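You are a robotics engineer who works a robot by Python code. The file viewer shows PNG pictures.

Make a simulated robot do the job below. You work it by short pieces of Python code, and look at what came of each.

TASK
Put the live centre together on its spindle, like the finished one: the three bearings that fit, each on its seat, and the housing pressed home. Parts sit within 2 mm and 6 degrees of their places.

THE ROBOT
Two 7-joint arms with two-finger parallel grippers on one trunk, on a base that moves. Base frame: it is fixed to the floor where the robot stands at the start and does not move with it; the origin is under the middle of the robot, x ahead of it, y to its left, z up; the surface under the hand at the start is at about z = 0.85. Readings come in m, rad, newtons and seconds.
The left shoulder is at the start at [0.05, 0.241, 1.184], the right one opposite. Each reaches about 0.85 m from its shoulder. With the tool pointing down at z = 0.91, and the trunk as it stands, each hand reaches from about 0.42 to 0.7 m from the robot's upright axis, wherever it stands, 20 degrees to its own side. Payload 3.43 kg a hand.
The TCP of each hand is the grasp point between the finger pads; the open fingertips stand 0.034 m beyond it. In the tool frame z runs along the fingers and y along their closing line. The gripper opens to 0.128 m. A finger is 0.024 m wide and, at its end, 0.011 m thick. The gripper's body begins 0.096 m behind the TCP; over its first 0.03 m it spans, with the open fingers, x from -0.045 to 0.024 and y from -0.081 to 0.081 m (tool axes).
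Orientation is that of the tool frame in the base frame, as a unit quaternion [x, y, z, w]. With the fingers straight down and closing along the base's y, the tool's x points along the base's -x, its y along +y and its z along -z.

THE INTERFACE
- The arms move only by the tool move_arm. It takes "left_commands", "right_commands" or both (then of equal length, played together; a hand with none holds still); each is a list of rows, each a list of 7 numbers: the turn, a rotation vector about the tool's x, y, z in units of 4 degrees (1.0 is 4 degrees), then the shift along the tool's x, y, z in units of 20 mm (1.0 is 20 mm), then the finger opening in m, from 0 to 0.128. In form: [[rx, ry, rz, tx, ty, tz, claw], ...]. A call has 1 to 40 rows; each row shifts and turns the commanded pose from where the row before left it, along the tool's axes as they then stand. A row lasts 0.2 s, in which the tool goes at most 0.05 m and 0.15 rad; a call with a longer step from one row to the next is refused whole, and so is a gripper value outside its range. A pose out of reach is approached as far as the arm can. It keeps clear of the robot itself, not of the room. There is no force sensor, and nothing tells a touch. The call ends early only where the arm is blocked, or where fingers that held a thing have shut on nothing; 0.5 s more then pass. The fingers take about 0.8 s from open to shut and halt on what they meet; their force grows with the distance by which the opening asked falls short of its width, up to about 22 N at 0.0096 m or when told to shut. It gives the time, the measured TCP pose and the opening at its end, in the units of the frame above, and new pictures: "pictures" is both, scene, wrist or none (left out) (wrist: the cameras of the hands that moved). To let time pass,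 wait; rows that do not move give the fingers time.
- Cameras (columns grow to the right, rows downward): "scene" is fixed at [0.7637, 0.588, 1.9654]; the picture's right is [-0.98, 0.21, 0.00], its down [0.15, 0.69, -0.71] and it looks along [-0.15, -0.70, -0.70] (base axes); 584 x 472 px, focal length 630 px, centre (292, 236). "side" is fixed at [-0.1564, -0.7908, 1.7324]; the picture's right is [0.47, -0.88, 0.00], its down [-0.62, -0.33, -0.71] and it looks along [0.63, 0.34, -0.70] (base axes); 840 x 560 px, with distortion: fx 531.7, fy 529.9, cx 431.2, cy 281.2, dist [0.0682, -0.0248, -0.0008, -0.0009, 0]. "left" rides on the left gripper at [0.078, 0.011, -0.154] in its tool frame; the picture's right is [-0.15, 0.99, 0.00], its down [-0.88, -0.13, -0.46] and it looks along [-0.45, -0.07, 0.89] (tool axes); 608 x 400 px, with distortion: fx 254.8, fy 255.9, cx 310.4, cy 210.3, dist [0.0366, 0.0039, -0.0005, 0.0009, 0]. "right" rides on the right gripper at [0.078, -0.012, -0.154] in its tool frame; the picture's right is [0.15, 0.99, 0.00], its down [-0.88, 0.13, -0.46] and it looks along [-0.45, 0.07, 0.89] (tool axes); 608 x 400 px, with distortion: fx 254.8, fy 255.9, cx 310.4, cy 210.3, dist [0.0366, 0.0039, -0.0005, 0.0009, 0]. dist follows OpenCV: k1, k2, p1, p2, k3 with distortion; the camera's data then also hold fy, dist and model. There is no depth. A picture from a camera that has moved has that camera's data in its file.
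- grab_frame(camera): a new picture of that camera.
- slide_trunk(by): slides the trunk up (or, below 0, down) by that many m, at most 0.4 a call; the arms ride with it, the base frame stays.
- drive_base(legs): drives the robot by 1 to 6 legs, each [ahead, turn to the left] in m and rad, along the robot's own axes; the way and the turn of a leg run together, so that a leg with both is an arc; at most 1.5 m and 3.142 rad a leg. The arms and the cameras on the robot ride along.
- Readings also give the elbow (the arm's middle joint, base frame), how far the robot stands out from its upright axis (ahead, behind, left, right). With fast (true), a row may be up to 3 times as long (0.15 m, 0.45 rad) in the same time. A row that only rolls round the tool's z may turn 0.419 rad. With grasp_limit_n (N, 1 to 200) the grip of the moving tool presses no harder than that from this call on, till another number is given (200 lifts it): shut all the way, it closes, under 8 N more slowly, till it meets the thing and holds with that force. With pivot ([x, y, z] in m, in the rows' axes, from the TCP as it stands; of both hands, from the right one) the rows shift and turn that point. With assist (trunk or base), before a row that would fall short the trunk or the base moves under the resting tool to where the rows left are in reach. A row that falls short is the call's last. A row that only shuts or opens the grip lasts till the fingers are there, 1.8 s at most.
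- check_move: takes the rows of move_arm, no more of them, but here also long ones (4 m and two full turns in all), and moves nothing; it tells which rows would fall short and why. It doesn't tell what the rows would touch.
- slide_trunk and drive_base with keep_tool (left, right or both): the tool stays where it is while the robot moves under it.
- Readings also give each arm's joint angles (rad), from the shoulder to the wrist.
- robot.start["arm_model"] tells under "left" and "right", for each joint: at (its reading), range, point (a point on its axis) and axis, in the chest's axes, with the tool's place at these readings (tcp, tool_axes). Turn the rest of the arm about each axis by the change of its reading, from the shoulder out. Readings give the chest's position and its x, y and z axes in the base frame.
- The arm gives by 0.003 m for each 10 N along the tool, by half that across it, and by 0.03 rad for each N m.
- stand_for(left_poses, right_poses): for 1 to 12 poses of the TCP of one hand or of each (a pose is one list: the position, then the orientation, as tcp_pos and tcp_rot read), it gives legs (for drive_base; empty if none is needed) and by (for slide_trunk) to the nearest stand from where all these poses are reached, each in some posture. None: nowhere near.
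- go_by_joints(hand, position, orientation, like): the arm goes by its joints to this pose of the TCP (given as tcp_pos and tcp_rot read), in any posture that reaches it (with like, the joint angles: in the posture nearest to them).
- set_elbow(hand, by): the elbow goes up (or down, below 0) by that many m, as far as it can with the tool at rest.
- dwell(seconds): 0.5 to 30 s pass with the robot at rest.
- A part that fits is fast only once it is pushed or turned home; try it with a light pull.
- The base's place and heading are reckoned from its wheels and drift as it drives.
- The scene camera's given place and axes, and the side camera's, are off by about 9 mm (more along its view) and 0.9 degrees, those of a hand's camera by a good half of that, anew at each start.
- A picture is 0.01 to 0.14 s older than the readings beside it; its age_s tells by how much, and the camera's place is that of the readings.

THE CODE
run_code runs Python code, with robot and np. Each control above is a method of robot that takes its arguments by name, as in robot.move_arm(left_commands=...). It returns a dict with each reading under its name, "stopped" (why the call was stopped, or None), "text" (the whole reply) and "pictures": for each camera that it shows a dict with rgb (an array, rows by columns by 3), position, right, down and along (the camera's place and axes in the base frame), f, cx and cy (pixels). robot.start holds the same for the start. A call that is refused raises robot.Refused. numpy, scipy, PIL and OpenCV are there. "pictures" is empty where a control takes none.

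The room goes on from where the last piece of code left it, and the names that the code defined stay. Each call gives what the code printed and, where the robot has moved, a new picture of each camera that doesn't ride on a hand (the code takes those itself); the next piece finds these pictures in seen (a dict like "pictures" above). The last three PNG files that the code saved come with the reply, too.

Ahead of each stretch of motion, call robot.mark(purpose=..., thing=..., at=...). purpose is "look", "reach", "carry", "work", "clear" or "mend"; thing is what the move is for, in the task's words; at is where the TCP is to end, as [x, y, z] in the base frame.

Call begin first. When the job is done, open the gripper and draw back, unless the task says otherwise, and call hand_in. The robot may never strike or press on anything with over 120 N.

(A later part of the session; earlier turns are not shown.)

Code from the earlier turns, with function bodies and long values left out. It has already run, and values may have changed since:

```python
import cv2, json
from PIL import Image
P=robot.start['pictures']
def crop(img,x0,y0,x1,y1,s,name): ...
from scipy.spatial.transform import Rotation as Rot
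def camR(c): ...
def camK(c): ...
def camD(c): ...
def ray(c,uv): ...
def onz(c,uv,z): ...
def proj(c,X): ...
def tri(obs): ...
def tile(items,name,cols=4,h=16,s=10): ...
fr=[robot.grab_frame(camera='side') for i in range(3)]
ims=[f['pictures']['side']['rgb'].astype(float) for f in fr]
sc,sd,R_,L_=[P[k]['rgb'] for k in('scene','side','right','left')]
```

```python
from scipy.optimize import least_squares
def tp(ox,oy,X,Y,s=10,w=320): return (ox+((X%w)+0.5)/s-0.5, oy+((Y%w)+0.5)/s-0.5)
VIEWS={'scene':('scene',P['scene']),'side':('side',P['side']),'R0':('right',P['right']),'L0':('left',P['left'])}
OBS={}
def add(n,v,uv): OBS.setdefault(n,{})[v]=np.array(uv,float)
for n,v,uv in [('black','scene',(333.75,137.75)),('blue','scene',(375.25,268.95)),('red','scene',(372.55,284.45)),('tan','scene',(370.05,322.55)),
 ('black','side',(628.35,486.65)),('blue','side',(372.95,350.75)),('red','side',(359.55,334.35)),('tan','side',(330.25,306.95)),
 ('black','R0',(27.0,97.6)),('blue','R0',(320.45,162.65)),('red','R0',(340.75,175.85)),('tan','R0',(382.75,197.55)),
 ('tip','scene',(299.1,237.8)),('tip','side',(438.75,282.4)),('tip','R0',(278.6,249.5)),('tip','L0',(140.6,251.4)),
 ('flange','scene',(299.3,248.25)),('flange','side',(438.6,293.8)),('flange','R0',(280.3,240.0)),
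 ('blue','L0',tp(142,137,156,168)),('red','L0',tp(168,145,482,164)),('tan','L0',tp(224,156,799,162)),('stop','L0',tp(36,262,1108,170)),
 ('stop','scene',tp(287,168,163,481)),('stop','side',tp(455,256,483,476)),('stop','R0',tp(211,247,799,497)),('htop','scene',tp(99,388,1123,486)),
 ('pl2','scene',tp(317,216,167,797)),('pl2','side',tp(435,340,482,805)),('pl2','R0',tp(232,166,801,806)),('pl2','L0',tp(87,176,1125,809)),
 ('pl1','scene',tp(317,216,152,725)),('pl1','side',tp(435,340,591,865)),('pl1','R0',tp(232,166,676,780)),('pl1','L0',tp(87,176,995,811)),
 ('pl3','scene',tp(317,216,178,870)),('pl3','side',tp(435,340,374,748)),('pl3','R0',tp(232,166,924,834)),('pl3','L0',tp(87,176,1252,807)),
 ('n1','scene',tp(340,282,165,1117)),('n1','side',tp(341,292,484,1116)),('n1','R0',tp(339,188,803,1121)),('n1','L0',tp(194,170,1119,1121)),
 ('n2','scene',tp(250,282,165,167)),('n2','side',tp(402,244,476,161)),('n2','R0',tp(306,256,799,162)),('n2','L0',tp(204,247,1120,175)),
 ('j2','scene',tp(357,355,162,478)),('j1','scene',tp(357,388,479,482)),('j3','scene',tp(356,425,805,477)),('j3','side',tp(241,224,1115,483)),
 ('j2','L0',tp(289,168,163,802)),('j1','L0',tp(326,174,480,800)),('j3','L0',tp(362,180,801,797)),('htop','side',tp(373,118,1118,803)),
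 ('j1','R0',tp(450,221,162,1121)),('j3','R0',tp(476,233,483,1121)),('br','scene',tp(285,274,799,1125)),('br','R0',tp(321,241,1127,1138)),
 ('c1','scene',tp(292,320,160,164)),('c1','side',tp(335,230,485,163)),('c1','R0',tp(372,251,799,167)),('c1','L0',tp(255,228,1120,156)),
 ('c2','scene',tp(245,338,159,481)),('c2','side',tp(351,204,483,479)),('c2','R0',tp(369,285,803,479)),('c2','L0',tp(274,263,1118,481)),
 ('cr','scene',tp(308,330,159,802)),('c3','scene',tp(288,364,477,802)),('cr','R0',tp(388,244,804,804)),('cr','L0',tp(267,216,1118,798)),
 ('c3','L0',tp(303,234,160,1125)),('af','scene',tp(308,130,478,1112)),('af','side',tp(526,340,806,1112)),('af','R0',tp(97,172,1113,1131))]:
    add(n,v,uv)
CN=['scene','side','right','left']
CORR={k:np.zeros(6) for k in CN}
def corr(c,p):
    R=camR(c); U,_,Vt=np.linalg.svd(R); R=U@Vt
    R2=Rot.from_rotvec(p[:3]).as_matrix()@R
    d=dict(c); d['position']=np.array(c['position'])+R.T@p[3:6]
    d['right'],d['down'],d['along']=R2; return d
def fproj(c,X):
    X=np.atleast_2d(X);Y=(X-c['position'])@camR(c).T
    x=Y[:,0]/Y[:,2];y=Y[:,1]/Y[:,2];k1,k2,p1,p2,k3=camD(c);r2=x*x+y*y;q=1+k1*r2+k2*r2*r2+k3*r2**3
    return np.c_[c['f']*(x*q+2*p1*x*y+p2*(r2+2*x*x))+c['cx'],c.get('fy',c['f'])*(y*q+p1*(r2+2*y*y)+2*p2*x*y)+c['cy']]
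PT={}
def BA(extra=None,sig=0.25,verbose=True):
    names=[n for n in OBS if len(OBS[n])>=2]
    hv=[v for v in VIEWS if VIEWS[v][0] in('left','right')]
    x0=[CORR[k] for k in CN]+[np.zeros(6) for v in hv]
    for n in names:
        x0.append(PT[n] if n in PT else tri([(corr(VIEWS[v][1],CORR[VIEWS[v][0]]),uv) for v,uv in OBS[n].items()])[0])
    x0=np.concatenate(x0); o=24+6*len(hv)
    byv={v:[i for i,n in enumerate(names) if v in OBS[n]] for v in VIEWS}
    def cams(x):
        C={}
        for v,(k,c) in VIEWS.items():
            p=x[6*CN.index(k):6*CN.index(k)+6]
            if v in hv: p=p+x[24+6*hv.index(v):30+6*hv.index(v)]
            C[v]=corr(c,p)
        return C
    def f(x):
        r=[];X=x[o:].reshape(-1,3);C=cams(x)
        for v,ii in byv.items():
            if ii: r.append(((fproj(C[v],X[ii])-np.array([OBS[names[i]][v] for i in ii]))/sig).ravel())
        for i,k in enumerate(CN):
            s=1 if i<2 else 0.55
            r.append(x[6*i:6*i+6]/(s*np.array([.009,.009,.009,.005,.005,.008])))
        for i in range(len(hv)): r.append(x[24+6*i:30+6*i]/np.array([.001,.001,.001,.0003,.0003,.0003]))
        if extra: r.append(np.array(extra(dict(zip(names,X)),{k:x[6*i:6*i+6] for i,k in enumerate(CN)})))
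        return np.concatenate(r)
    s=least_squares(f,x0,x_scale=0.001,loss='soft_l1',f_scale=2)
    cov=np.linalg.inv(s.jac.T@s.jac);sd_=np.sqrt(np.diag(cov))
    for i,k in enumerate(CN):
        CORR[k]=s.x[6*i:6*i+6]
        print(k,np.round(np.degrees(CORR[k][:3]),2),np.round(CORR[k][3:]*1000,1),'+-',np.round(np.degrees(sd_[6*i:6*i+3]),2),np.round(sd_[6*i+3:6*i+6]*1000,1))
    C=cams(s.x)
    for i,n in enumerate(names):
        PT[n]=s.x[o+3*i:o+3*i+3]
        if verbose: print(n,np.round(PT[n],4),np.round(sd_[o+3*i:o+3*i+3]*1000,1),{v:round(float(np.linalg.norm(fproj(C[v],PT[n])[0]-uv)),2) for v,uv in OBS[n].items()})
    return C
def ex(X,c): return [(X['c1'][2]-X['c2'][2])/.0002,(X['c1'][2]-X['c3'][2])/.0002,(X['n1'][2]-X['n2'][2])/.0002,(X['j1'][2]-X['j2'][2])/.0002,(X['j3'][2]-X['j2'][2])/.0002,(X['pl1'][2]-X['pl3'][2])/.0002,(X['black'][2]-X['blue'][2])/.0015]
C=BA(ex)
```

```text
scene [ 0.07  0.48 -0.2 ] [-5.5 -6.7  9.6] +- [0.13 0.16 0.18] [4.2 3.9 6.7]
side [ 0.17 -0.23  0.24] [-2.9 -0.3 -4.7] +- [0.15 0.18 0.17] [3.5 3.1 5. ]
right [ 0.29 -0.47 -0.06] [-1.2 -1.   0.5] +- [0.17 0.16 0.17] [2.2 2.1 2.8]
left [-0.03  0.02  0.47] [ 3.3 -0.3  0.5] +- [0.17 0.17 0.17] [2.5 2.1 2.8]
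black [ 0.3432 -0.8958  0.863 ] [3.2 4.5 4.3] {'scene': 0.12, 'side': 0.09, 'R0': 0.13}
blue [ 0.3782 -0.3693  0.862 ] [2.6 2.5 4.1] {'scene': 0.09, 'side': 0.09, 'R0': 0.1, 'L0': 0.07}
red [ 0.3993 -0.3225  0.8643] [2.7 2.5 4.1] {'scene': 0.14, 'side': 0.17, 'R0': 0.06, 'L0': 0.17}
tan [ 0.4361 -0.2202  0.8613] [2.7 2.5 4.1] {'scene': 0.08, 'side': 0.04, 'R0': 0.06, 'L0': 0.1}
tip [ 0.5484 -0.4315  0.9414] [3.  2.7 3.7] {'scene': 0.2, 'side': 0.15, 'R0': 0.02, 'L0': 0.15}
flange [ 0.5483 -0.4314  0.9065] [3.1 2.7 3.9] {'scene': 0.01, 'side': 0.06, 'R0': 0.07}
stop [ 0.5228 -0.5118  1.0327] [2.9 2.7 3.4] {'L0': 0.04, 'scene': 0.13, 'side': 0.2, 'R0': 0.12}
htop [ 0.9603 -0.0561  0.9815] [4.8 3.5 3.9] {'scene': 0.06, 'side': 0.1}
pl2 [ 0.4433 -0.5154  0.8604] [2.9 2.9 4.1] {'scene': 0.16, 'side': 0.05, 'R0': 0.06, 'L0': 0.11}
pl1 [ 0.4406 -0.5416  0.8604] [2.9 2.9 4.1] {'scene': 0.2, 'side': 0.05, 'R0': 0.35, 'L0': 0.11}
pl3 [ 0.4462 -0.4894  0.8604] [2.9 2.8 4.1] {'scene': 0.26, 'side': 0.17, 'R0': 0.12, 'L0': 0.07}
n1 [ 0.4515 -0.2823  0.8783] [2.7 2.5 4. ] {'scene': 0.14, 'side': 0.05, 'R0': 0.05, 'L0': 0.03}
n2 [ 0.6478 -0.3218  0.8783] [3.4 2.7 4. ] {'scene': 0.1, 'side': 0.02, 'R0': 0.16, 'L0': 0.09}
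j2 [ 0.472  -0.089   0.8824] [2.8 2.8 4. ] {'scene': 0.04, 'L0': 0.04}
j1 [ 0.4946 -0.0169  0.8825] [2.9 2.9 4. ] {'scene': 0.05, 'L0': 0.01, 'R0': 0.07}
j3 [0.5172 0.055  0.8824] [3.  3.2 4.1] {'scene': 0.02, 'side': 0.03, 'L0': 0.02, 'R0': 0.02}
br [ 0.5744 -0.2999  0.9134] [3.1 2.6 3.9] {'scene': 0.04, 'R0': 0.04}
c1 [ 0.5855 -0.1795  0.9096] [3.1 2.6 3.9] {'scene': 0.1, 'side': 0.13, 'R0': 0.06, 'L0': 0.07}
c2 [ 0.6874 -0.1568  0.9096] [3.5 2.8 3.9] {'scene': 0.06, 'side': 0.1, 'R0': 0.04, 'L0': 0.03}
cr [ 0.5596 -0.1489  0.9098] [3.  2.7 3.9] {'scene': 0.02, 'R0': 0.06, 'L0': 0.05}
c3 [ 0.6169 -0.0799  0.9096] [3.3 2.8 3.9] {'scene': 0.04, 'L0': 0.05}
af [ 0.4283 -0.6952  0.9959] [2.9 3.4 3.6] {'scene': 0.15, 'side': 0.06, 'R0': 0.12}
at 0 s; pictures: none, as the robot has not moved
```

```python
def avg(cam,n=6):
    fr=[robot.grab_frame(camera=cam)['pictures'][cam] for i in range(n)]
    d=dict(fr[-1]); d['rgb']=np.clip(np.mean([f['rgb'].astype(float) for f in fr],0)+.5,0,255).astype(np.uint8); return d
def samp(c,X):
    sh=X.shape[:-1];uv=fproj(c,X.reshape(-1,3)).astype(np.float32).reshape(*sh,2)
    return cv2.remap(c['rgb'],uv[...,0],uv[...,1],cv2.INTER_CUBIC)
def ortho(c,X0,half=0.022,n=320,grid=0.005):
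    g=np.linspace(-half,half,n);a,b=np.meshgrid(g,g)
    im=samp(c,np.stack([X0[0]-b,X0[1]-a,X0[2]+0*a],-1)).copy()
    for t in np.arange(-int(half/grid),int(half/grid)+1)*grid:
        p=int(round((t+half)/2/half*(n-1)))
        cv2.line(im,(p,n//2-3),(p,n//2+3),(0,255,0),1);cv2.line(im,(n//2-3,p),(n//2+3,p),(0,255,0),1)
    return im
def elev(c,X0,z0,z1,half,ppm=10000,grid=0.005):
    d=np.array(X0)-c['position'];d[2]=0;d/=np.linalg.norm(d);e=np.array([d[1],-d[0],0])
    a,b=np.meshgrid(np.arange(-half,half,1/ppm),np.arange(z1,z0,-1/ppm))
    im=samp(c,np.stack([X0[0]+a*e[0],X0[1]+a*e[1],b],-1)).copy()
    for z in np.arange(np.ceil(z0/grid)*grid,z1,grid):
        y=int((z1-z)*ppm);cv2.putText(im,f"{z:.3f}",(0,y+4),0,0.35,(0,255,0),1)
        for t in np.arange(-int(half/grid),int(half/grid)+1)*grid: cv2.circle(im,(int((t+half)*ppm),y),1,(255,0,0),-1)
    return im
def save(im,n): Image.fromarray(im).save(n)
save(np.vstack([np.hstack([ortho(C[v],PT[n]) for n in('black','blue','red','tan')]) for v in('scene','side','R0','L0')]),'a.png')
save(np.hstack([elev(C[v],PT['tip'],0.875,0.96,0.022,ppm=8000) for v in('scene','side','R0','L0')]),'b.png')
save(np.hstack([elev(C[v],PT['stop'],0.875,1.055,0.03,ppm=4500)[:800] for v in('scene','side','R0')]+[elev(C[v],PT['htop'],0.825,1.005,0.03,ppm=4500)[:800] for v in('scene','side')]),'c.png')
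```

```text
at 0 s; pictures: a.png, b.png, c.png
```

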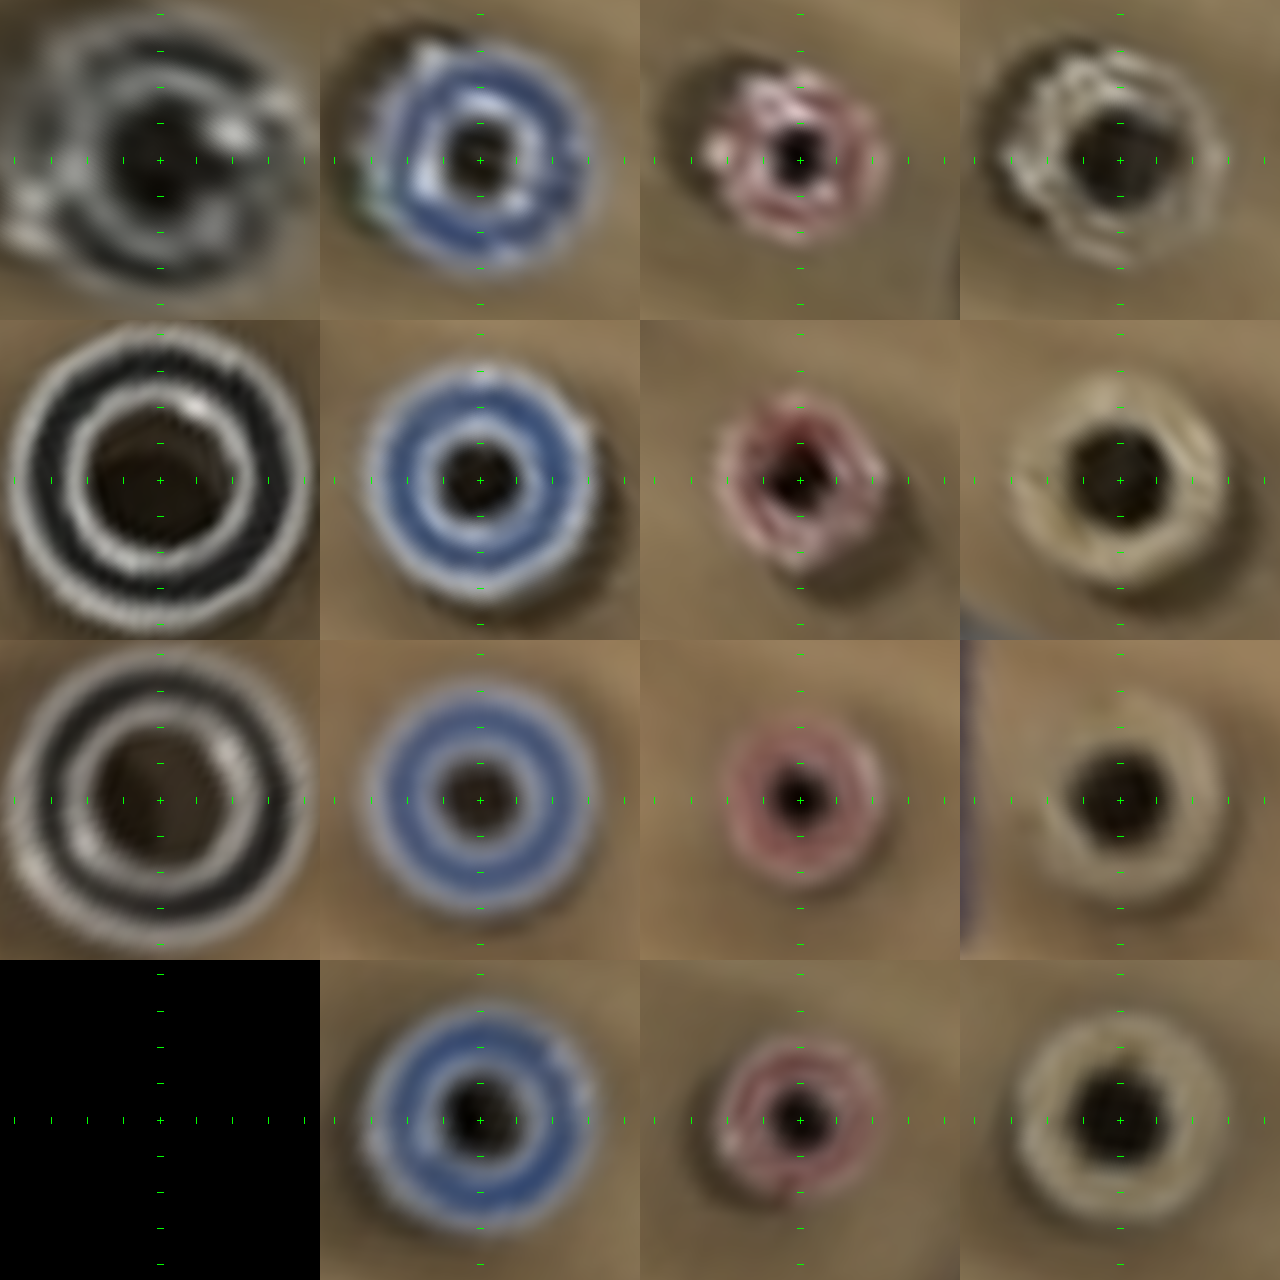

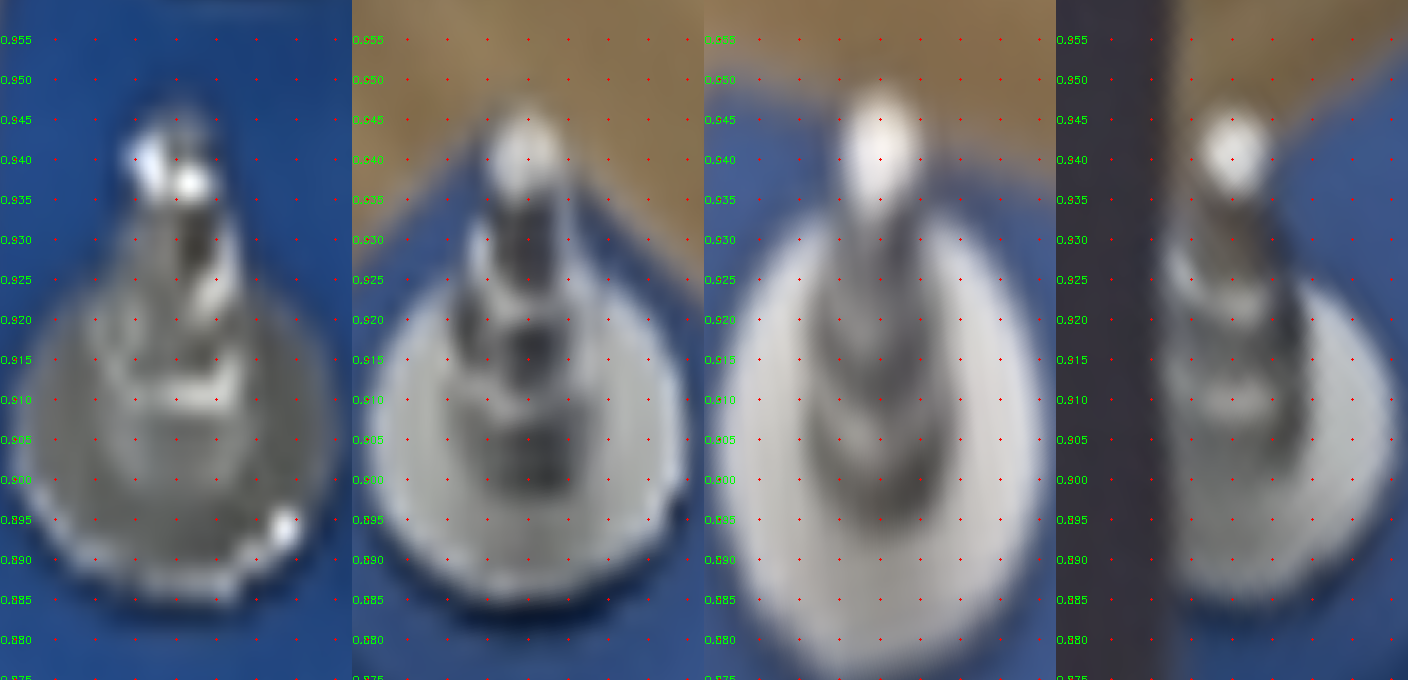

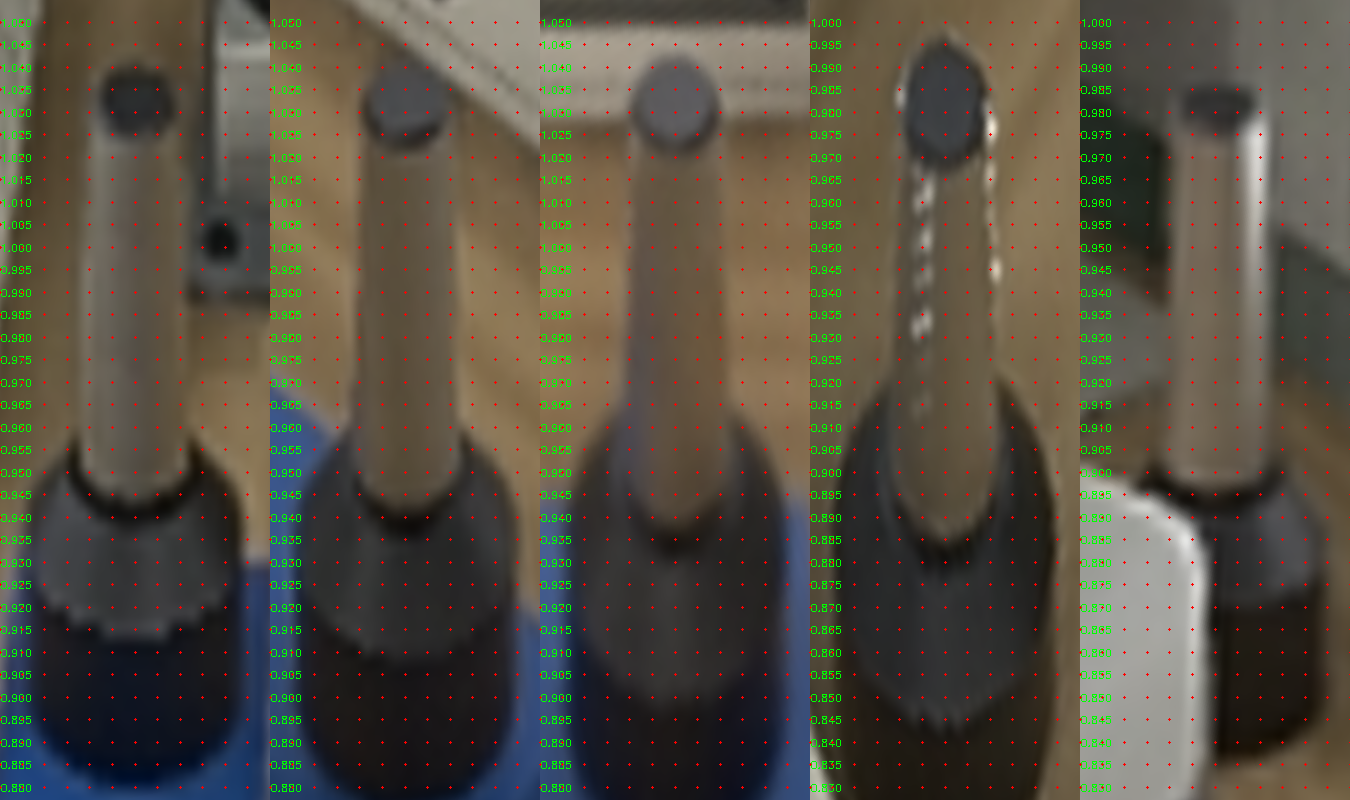

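```python
def topmap(c,z,x0=-0.3,x1=1.3,y0=-1.3,y1=1.1,ppm=520):
    Y,X=np.meshgrid(np.arange(y1,y0,-1/ppm),np.arange(x1,x0,-1/ppm))
    W=np.stack([X,Y,0*X+z],-1)
    im=samp(c,W).copy()
    Q=(W-c['position'])@camR(c).T
    im[(Q[...,2]<=0)|(np.hypot(Q[...,0],Q[...,1])>1.3*Q[...,2])]=0
    for x in np.arange(np.ceil(x0*10),x1*10)/10:
        cv2.putText(im,f"{x:.1f}",(0,int((x1-x)*ppm)),0,0.4,(255,255,0),1)
        for y in np.arange(np.ceil(y0*10),y1*10)/10:
            cv2.circle(im,(int((y1-y)*ppm),int((x1-x)*ppm)),1,(255,0,0),-1)
    for y in np.arange(np.ceil(y0*10),y1*10)/10: cv2.putText(im,f"{y:.1f}",(int((y1-y)*ppm)-12,12),0,0.4,(255,255,0),1)
    return im
save(topmap(C['scene'],0.853),'a.png');save(topmap(C['side'],0.853),'b.png');save(topmap(C['L0'],0.853),'c.png')
def Rdown(yaw=0,tilt=0):
    # yaw about base z (deg); tilt>0: fingers lean forward (away from the robot)
    return Rot.from_euler('z',yaw,degrees=True)*Rot.from_euler('y',180-tilt,degrees=True)
def pose(p,R): return list(map(float,p))+list(map(float,R.as_quat()))
for nm,kw in [('black+spindle R',dict(right_poses=[pose([.343,-.896,.89],Rdown(-45)),pose([.548,-.4315,.98],Rdown(-17))])),
  ('all bearings R',dict(right_poses=[pose([.343,-.896,.89],Rdown(-45)),pose([.548,-.4315,.98],Rdown(-17)),pose([.436,-.22,.89],Rdown(0)),pose([.4,-.32,.89],Rdown(0))])),
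  ('housing R',dict(right_poses=[pose([.96,-.056,.96],Rdown(0))])),
  ('housing L',dict(left_poses=[pose([.96,-.056,.96],Rdown(0))])),
  ('housing L45',dict(left_poses=[pose([.96,-.056,.96],Rdown(-17,45))])),
  ('housing R45',dict(right_poses=[pose([.96,-.056,.96],Rdown(0,45))])),
  ('housing L70',dict(left_poses=[pose([.96,-.056,.96],Rdown(-17,70))])),
  ]:
    try:
        r=robot.stand_for(**kw);print(nm,r['text'])
    except Exception as e: print(nm,e)
```

```text
black+spindle R legs: [[0.0, -1.25], [0.2372, 0.0], [0.0, 1.25]]
by: 0.0
all bearings R legs: [[0.0, -1.25], [0.2372, 0.0], [0.0, 1.25]]
by: 0.0
housing R legs: [[0.0, 0.785], [0.4243, 0.0], [0.0, -0.262]]
by: 0.0
housing L legs: [[0.0, 0.785], [0.4243, 0.0], [0.0, -2.356]]
by: 0.0
housing L45 legs: [[0.0, -0.588], [0.2704, 0.0], [0.0, 0.326]]
by: 0.0
housing R45 legs: [[0.0, 0.464], [0.1677, 0.0], [0.0, 0.059]]
by: 0.0
housing L70 legs: [[0.15, 0.0], [0.0, -0.524]]
by: 0.0
at 0 s; pictures: scene, side, a.png, b.png, c.png
```

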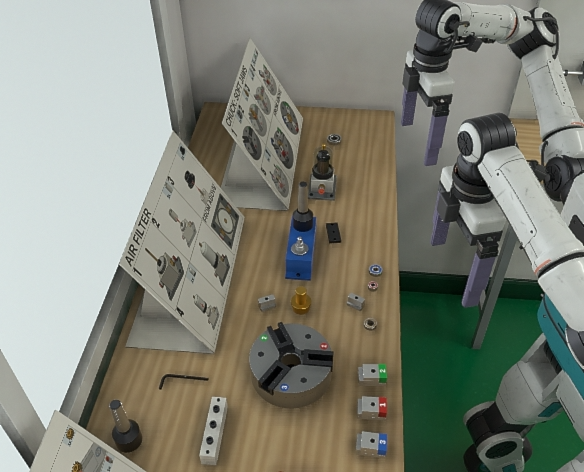

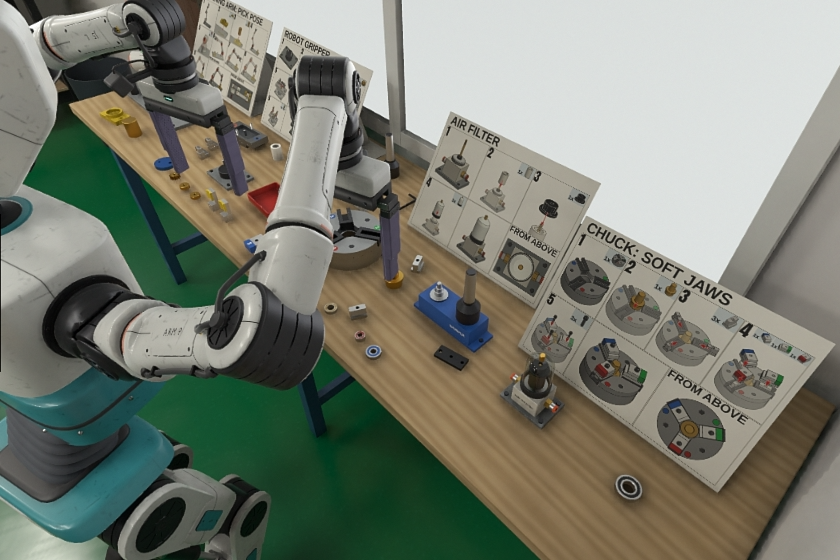

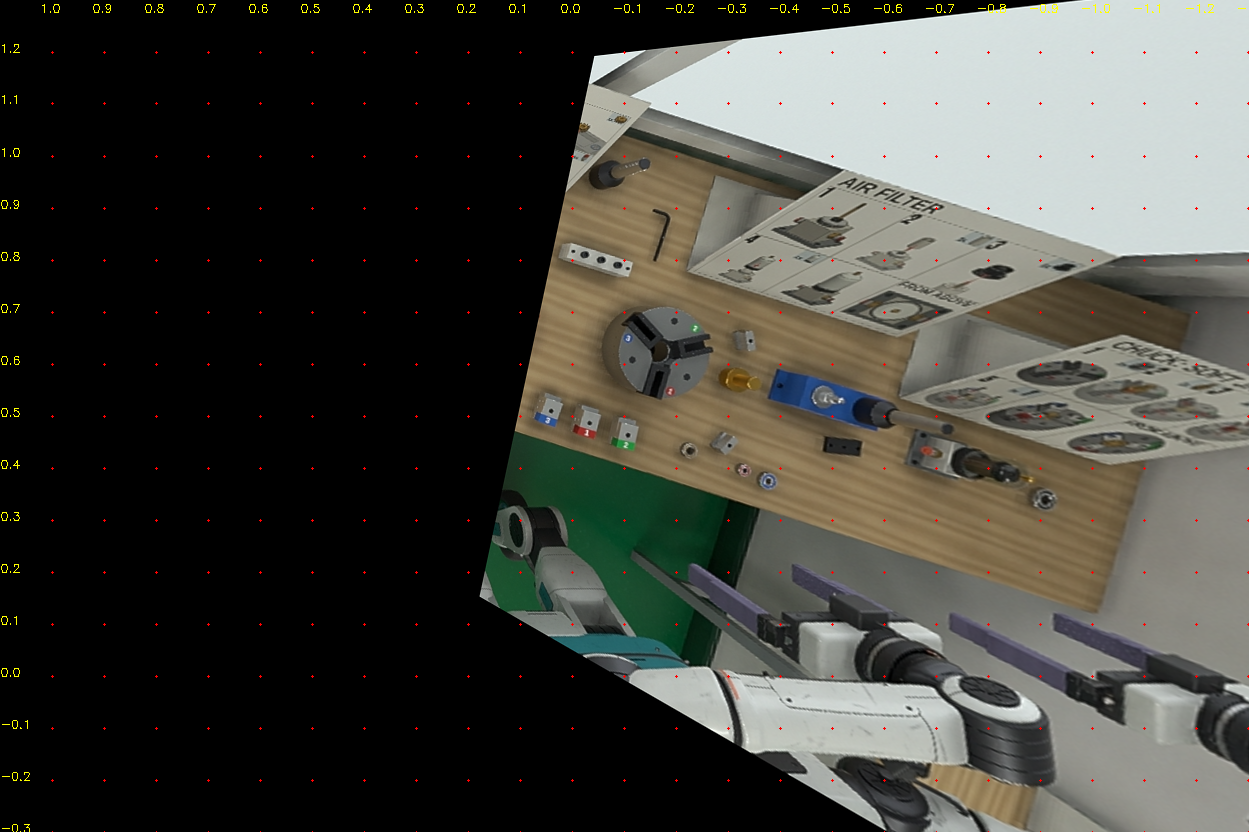

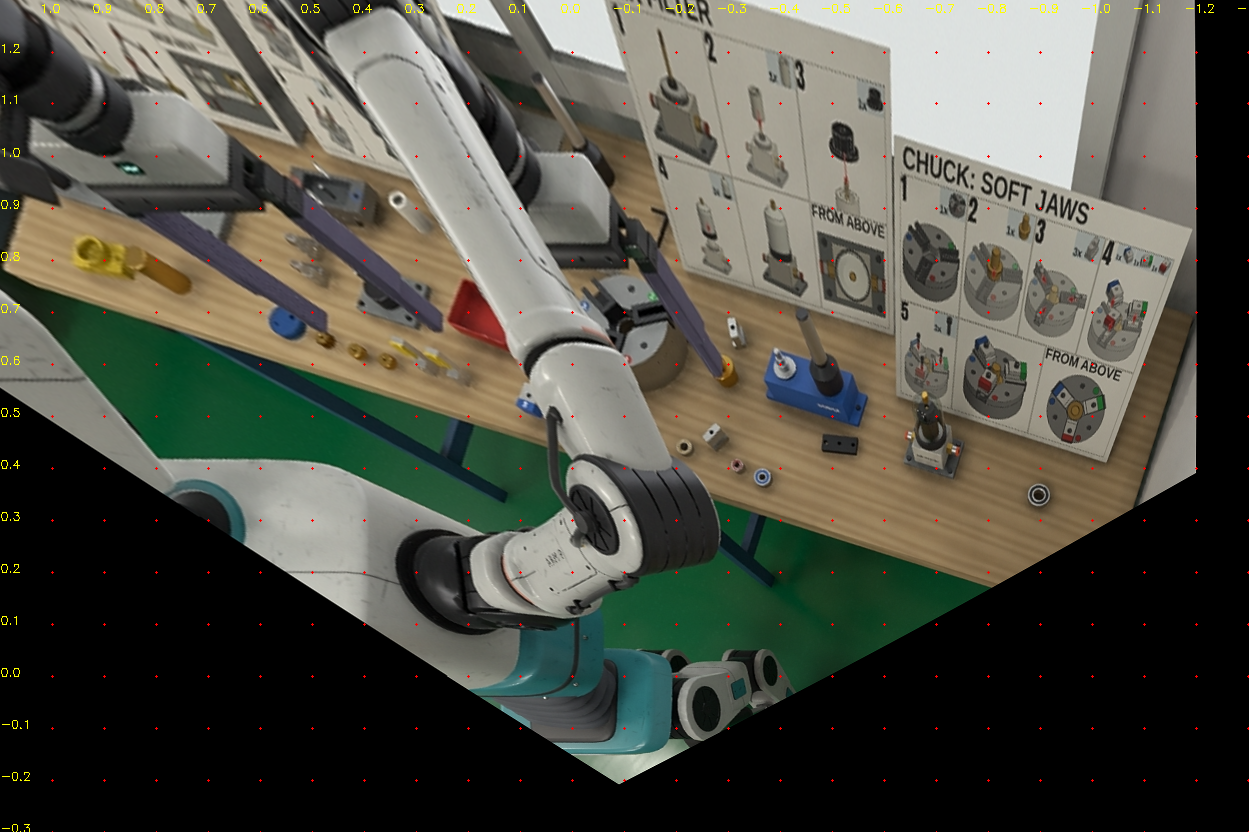

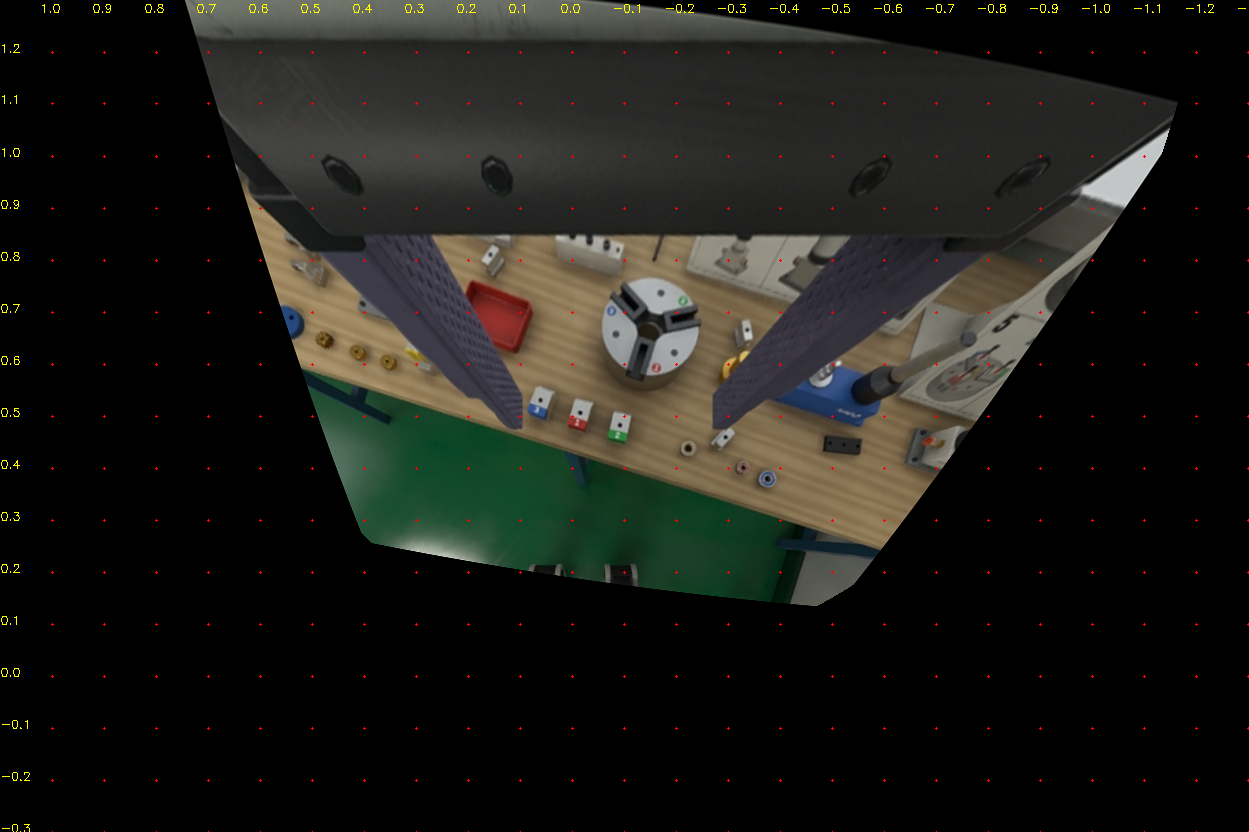

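```python
NB=np.array([0.956,-0.294]);TB=np.array([0.294,0.956])
def st(p): return np.round([p[:2]@NB,p[:2]@TB],3)
for nm,v,uv,z in [('leg side','side',(320,435),0),('leg L','L0',(333,123),0),('leg R','R0',(379,148),0),('other table leg','scene',(478,347),0),('wall','scene',(402,290),0),('wall','scene',(540,300),0),('end leg L','L0',(117,86),0),('end leg R','R0',(187,48),0)]:
    p=onz(C[v],uv,z);print(nm,np.round(p,3),st(p))
for nm,o in [('AF top left',[('scene',(120,264)),('side',(451,112))]),('AF top right',[('scene',(174,132)),('side',(600,183))]),('CH top left',[('scene',(222,122)),('side',(586,217))]),('CH top right',[('scene',(251,39)),('side',(835,345))]),('RG top right',[('scene',(55,411)),('side',(373,71))])]:
    p,e=tri([(C[v],uv) for v,uv in o]);print(nm,np.round(p,3),st(p),e)
im=cv2.resize(P['side']['rgb'][160:560,0:340],None,fx=3,fy=3,interpolation=cv2.INTER_CUBIC)
def pl(im,c,pts,o,s,col):
    uv=(fproj(c,np.array(pts,float))-o+.5)*s-.5
    cv2.polylines(im,[np.round(uv*8).astype(np.int32)],False,col,1,cv2.LINE_AA,3)
for z,col in[(0.85,(255,0,0)),(0.7,(255,255,0))]:
    pl(im,C['side'],[[.12,.15,z],[.12,-.15,z],[-.12,-.15,z],[-.12,.15,z],[.12,.15,z]],np.array([0,160]),3,col)
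pl(im,C['side'],[[.28*np.cos(a),.28*np.sin(a),0.1] for a in np.linspace(0,6.3,50)],np.array([0,160]),3,(255,0,255))
pl(im,C['side'],[[0,0,z] for z in np.linspace(0,1.3,20)],np.array([0,160]),3,(255,255,255))
save(im,'a.png')
im=cv2.resize(P['scene']['rgb'][0:472,380:584],None,fx=2.5,fy=2.5,interpolation=cv2.INTER_CUBIC)
pl(im,C['scene'],[[.28*np.cos(a),.28*np.sin(a),0.1] for a in np.linspace(0,6.3,50)],np.array([380,0]),2.5,(255,0,255))
for z,col in[(0.85,(255,0,0)),(0.7,(255,255,0))]:
    pl(im,C['scene'],[[.12,.15,z],[.12,-.15,z],[-.12,-.15,z],[-.12,.15,z],[.12,.15,z]],np.array([380,0]),2.5,col)
save(im,'b.png')
im=cv2.resize(P['right']['rgb'][0:200,300:608],None,fx=4,fy=4,interpolation=cv2.INTER_CUBIC)
for z,col in[(0.85,(255,0,0)),(0.7,(255,255,0))]:
    pl(im,C['R0'],[[0,.15,z],[.12,.15,z],[.12,-.15,z],[0,-.15,z]],np.array([300,0]),4,col)
pl(im,C['R0'],[[.28*np.cos(a),.28*np.sin(a),0.1] for a in np.linspace(-2,2,50)],np.array([300,0]),4,(255,0,255))
save(im,'c.png')
```

```text
leg side [0.504 0.006 0.   ] [0.48  0.154]
leg L [0.502 0.029 0.   ] [0.471 0.175]
leg R [0.507 0.009 0.   ] [0.482 0.158]
other table leg [-0.185 -0.647  0.   ] [ 0.014 -0.673]
wall [ 0.003 -0.974  0.   ] [ 0.289 -0.931]
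wall [-0.52  -0.808  0.   ] [-0.259 -0.925]
end leg L [ 0.205 -0.97   0.   ] [ 0.481 -0.867]
end leg R [ 0.206 -0.967  0.   ] [ 0.482 -0.864]
AF top left [ 0.923 -0.264  1.115] [0.96  0.019] [array([-0.2, -0.2]), array([-0.1,  0.1])]
AF top right [ 0.796 -0.662  1.116] [ 0.955 -0.399] [array([-0.7, -0.8]), array([-0.9,  0.8])]
CH top left [ 0.68  -0.672  1.116] [ 0.848 -0.442] [array([0.5, 0.6]), array([ 0.7, -0.6])]
CH top right [ 0.551 -1.07   1.115] [ 0.841 -0.861] [array([-0.6, -0.9]), array([-2. ,  1.3])]
RG top right [1.023 0.022 1.115] [0.971 0.322] [array([-0.3, -0.2]), array([-0.2,  0.1])]
at 0 s; pictures: a.png, b.png, c.png
```

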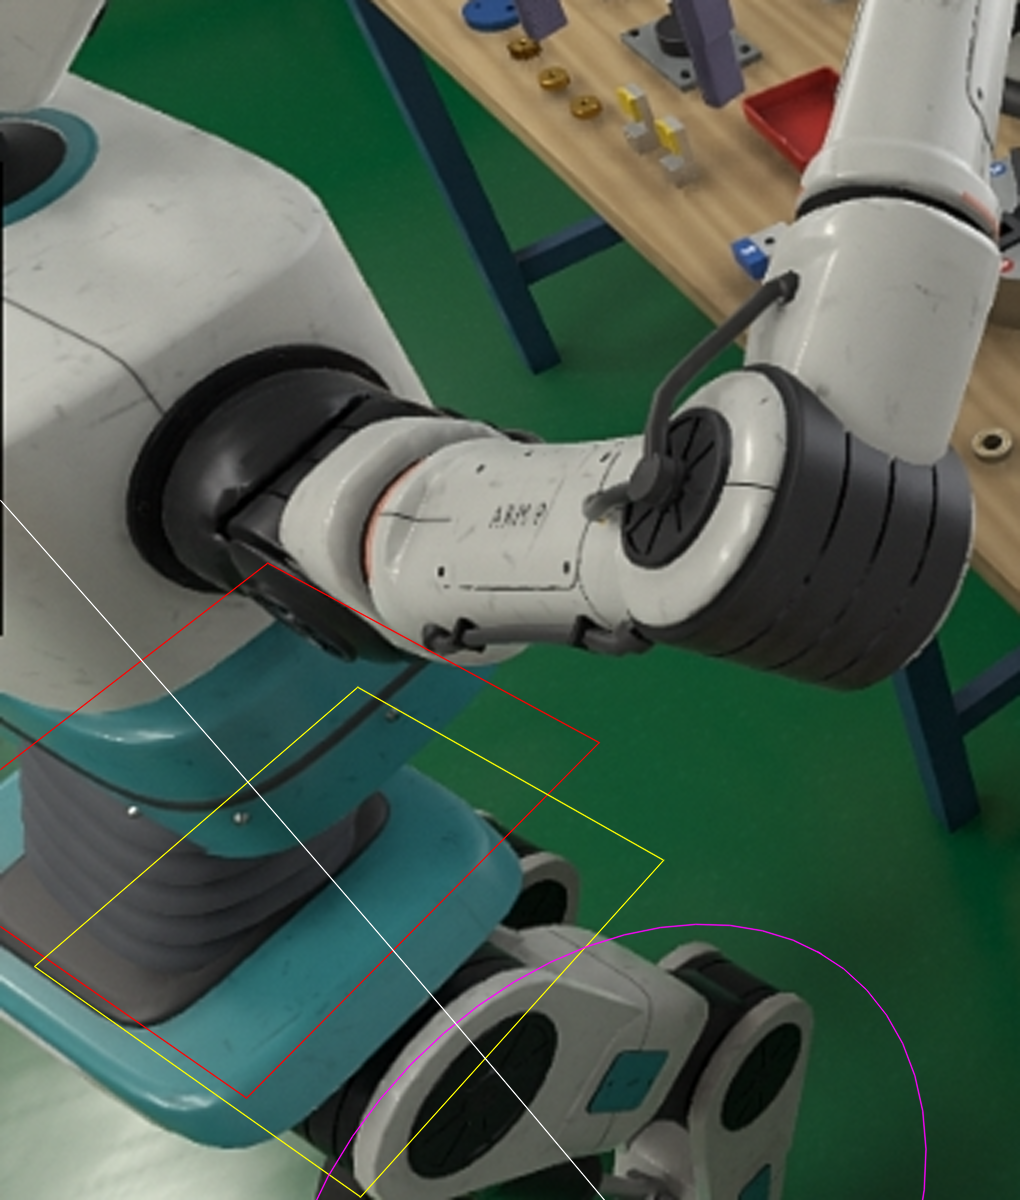

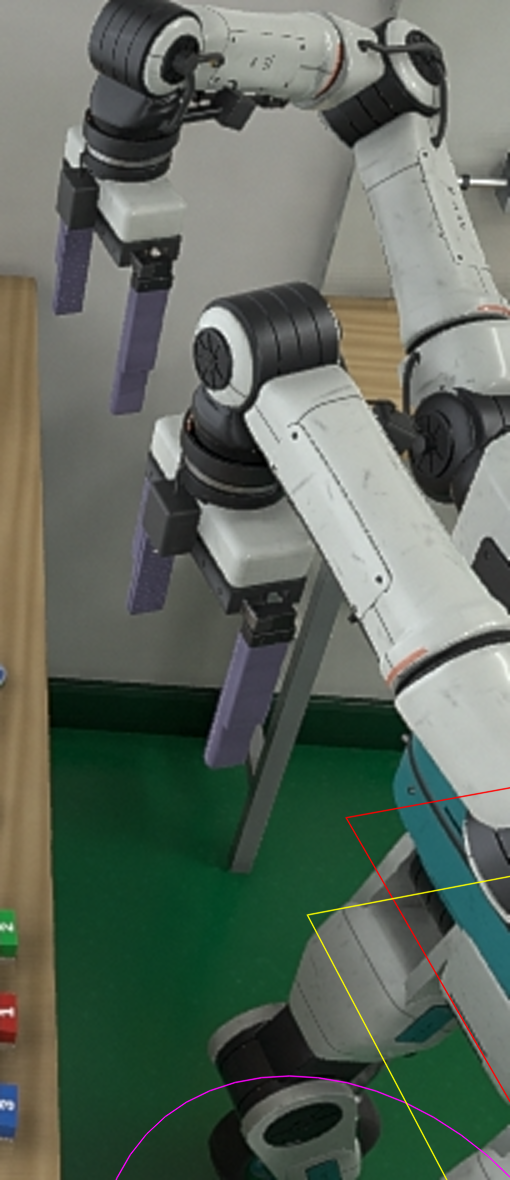

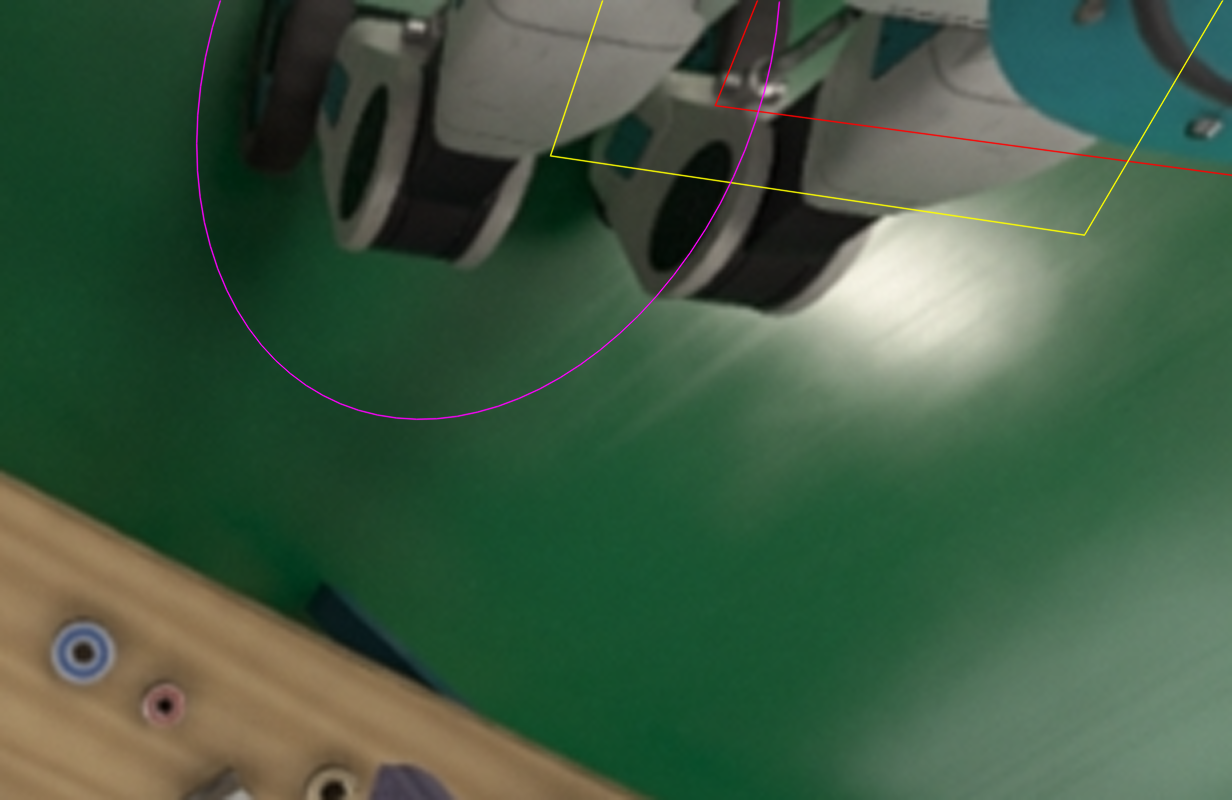

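```python
AM=robot.start['arm_model']
def fk(h,q,full=False):
    m=AM[h];R=np.eye(3);t=np.zeros(3);pts=[]
    for i in range(7):
        a=np.array(m['axis'][i]);a=a/np.linalg.norm(a);p=np.array(m['point'][i])
        pts.append(R@p+t)
        Ri=Rot.from_rotvec(a*(q[i]-m['at'][i])).as_matrix()
        t=R@(p-Ri@p)+t;R=R@Ri
    out=(R@np.array(m['tcp'])+t,Rot.from_matrix(R@np.array(m['tool_axes']).T))
    return out+(np.array(pts),) if full else out
def rows_from(poses,p0,R0):
    rows=[]
    for p,R,g in poses:
        d=R0.inv().apply(np.array(p)-p0)/0.02
        w=np.degrees((R0.inv()*R).as_rotvec())/4
        rows.append([*map(float,w),*map(float,d),float(g)]);p0=np.array(p);R0=R
    return rows
S=robot.start
def meas(h,S_=None):
    S_=S_ or S
    return np.array(S_[h+'_tcp_pos']),Rot.from_quat(S_[h+'_tcp_rot'])
def tostand(stand,p,R):
    Rz=Rot.from_euler('z',-stand[2],degrees=True)
    return Rz.apply(np.array(p)-[stand[0],stand[1],0]),Rz*R
stA=(0.09,-0.16,-20)
seq=[([.33,-.80,1.08],-90),([.343,-.896,.98],-90),([.343,-.896,.888],-90),([.343,-.88,1.0],-90),([.36,-.6,1.08],-90),([.548,-.4315,1.02],-90),([.548,-.4315,.94],-90),([.548,-.4315,1.0],-90),([.436,-.22,.98],-90),([.436,-.22,.888],-90),([.436,-.22,1.0],-90),([.548,-.4315,1.0],-90),([.4,-.3225,.98],-90),([.4,-.3225,.888],-90)]
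r=robot.check_move(right_commands=rows_from([(*tostand(stA,p,Rdown(y)),0.06) for p,y in seq],*meas('right')));print(r['text'])
for h in('right','left'):
    c=C['R0' if h=='right' else 'L0'];p,R=meas(h)
    ims=[]
    for sgn in(-1,1):
        pts=np.array([[.012,sgn*.064,-.05],[.012,sgn*.064,.034],[-.012,sgn*.064,.034],[-.012,sgn*.064,-.05]])
        uv=fproj(c,p+R.apply([0,sgn*.064,.02]))[0];o=np.round(uv-40).astype(int)
        im=cv2.resize(c['rgb'][o[1]:o[1]+80,o[0]:o[0]+80],None,fx=8,fy=8,interpolation=cv2.INTER_CUBIC)
        pl(im,c,p+R.apply(pts),o,8,(0,255,0));pl(im,c,p+R.apply([[.012,sgn*.064,.034],[.012,sgn*.075,.034],[.012,sgn*.075,0]]),o,8,(255,255,0));ims.append(im)
    save(np.hstack(ims),'a.png' if h=='right' else 'b.png')
```

```text
right hand would fall short: row 3, 6, 7, 8, 9, 10, 11, 12, 13, 14 (row 3: joint 1 at its end (1 is at the shoulder); short by 0.004 m and 0.0 rad; another posture of the arm reaches the last pose; with assist the robot looks for a place from which the rows are in reach)
at 0 s; pictures: scene, side, a.png, b.png
```

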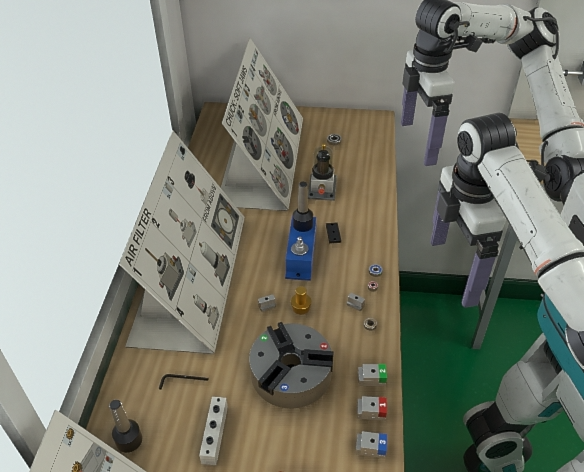

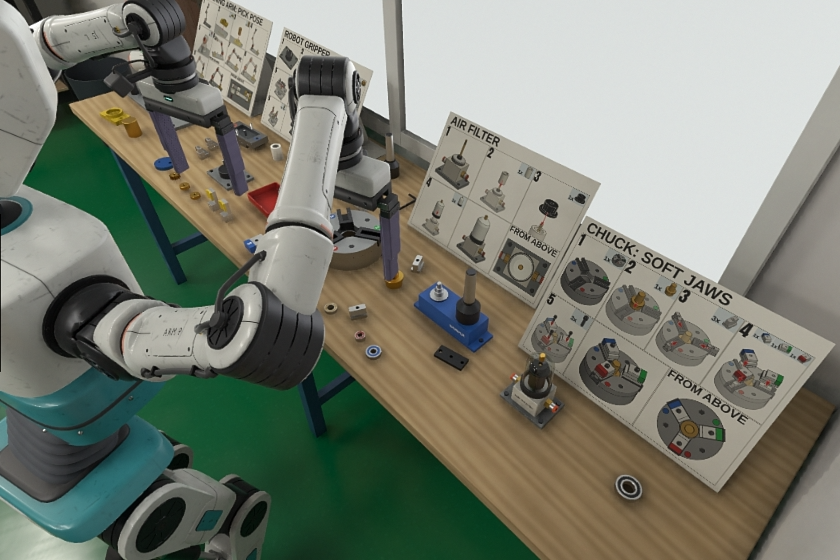

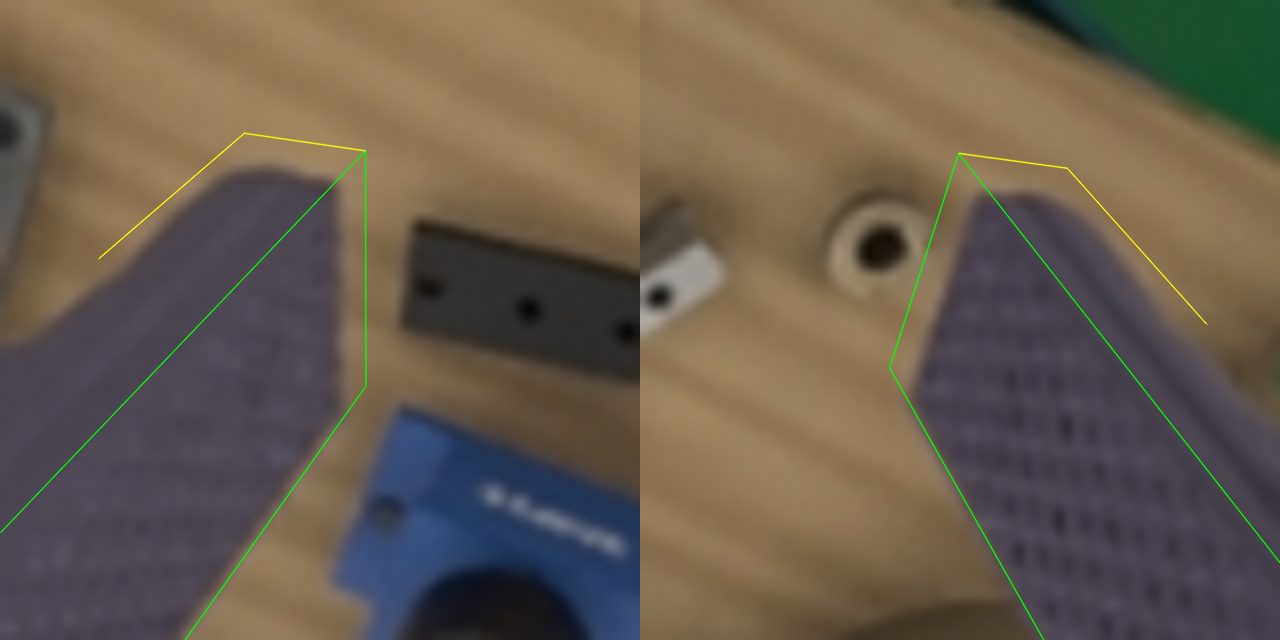

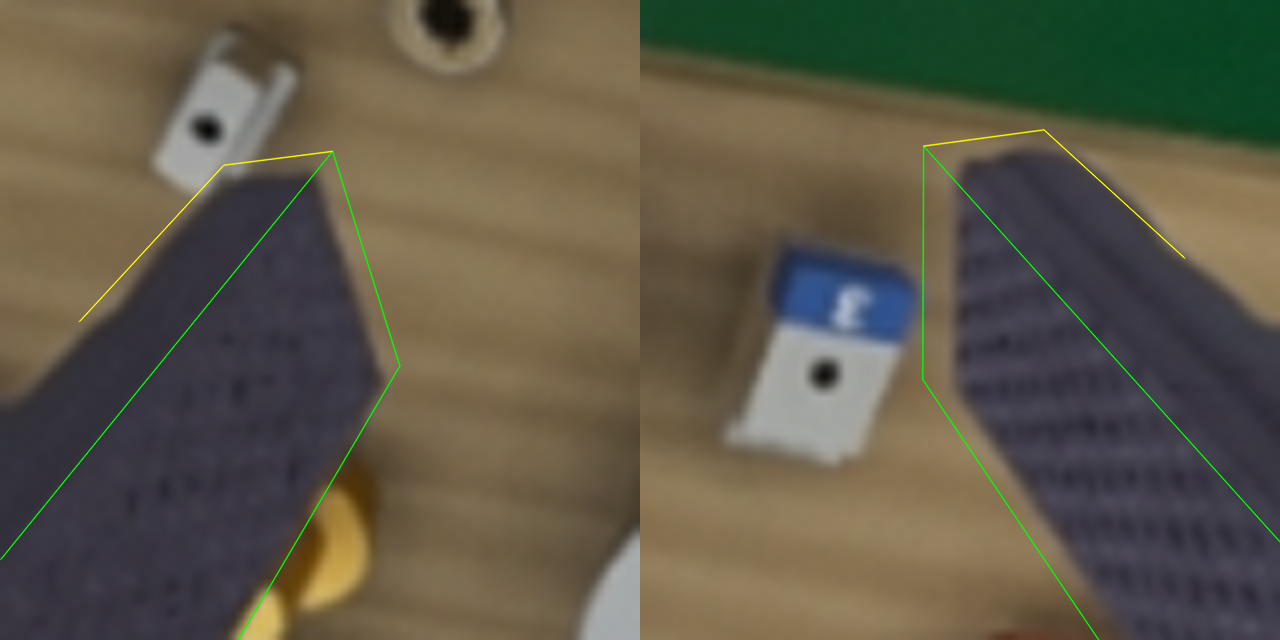

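```python
def fingerbox(im,c,p,R,sgn,g,o,s,zt=0.034,w=0.012):
    y0=sgn*g/2;y1=sgn*(g/2+.011)
    pl(im,c,p+R.apply([[w,y0,-.03],[w,y0,zt],[-w,y0,zt],[-w,y0,-.03]]),o,s,(0,255,0))
    pl(im,c,p+R.apply([[w,y0,zt],[w,y1,zt],[w,y1,0],[w,y1,zt],[-w,y1,zt],[-w,y1,0],[-w,y1,zt],[-w,y0,zt]]),o,s,(255,255,0))
for v,fn in(('scene','a.png'),('side','b.png')):
    ims=[]
    for h in('right','left'):
        c=C[v];p,R=meas(h)
        for sgn in(-1,1):
            uv=fproj(c,p+R.apply([0,sgn*.07,.025]))[0];o=np.round(uv-24).astype(int)
            im=cv2.resize(c['rgb'][o[1]:o[1]+48,o[0]:o[0]+48],None,fx=12,fy=12,interpolation=cv2.INTER_CUBIC)
            fingerbox(im,c,p,R,sgn,.128,o,12);cv2.putText(im,f"{h}{sgn} {o}",(2,14),0,.5,(255,255,255),1);ims.append(im)
    save(np.vstack([np.hstack(ims[:2]),np.hstack(ims[2:])]),fn)
```

```text
at 0 s; pictures: a.png, b.png
```

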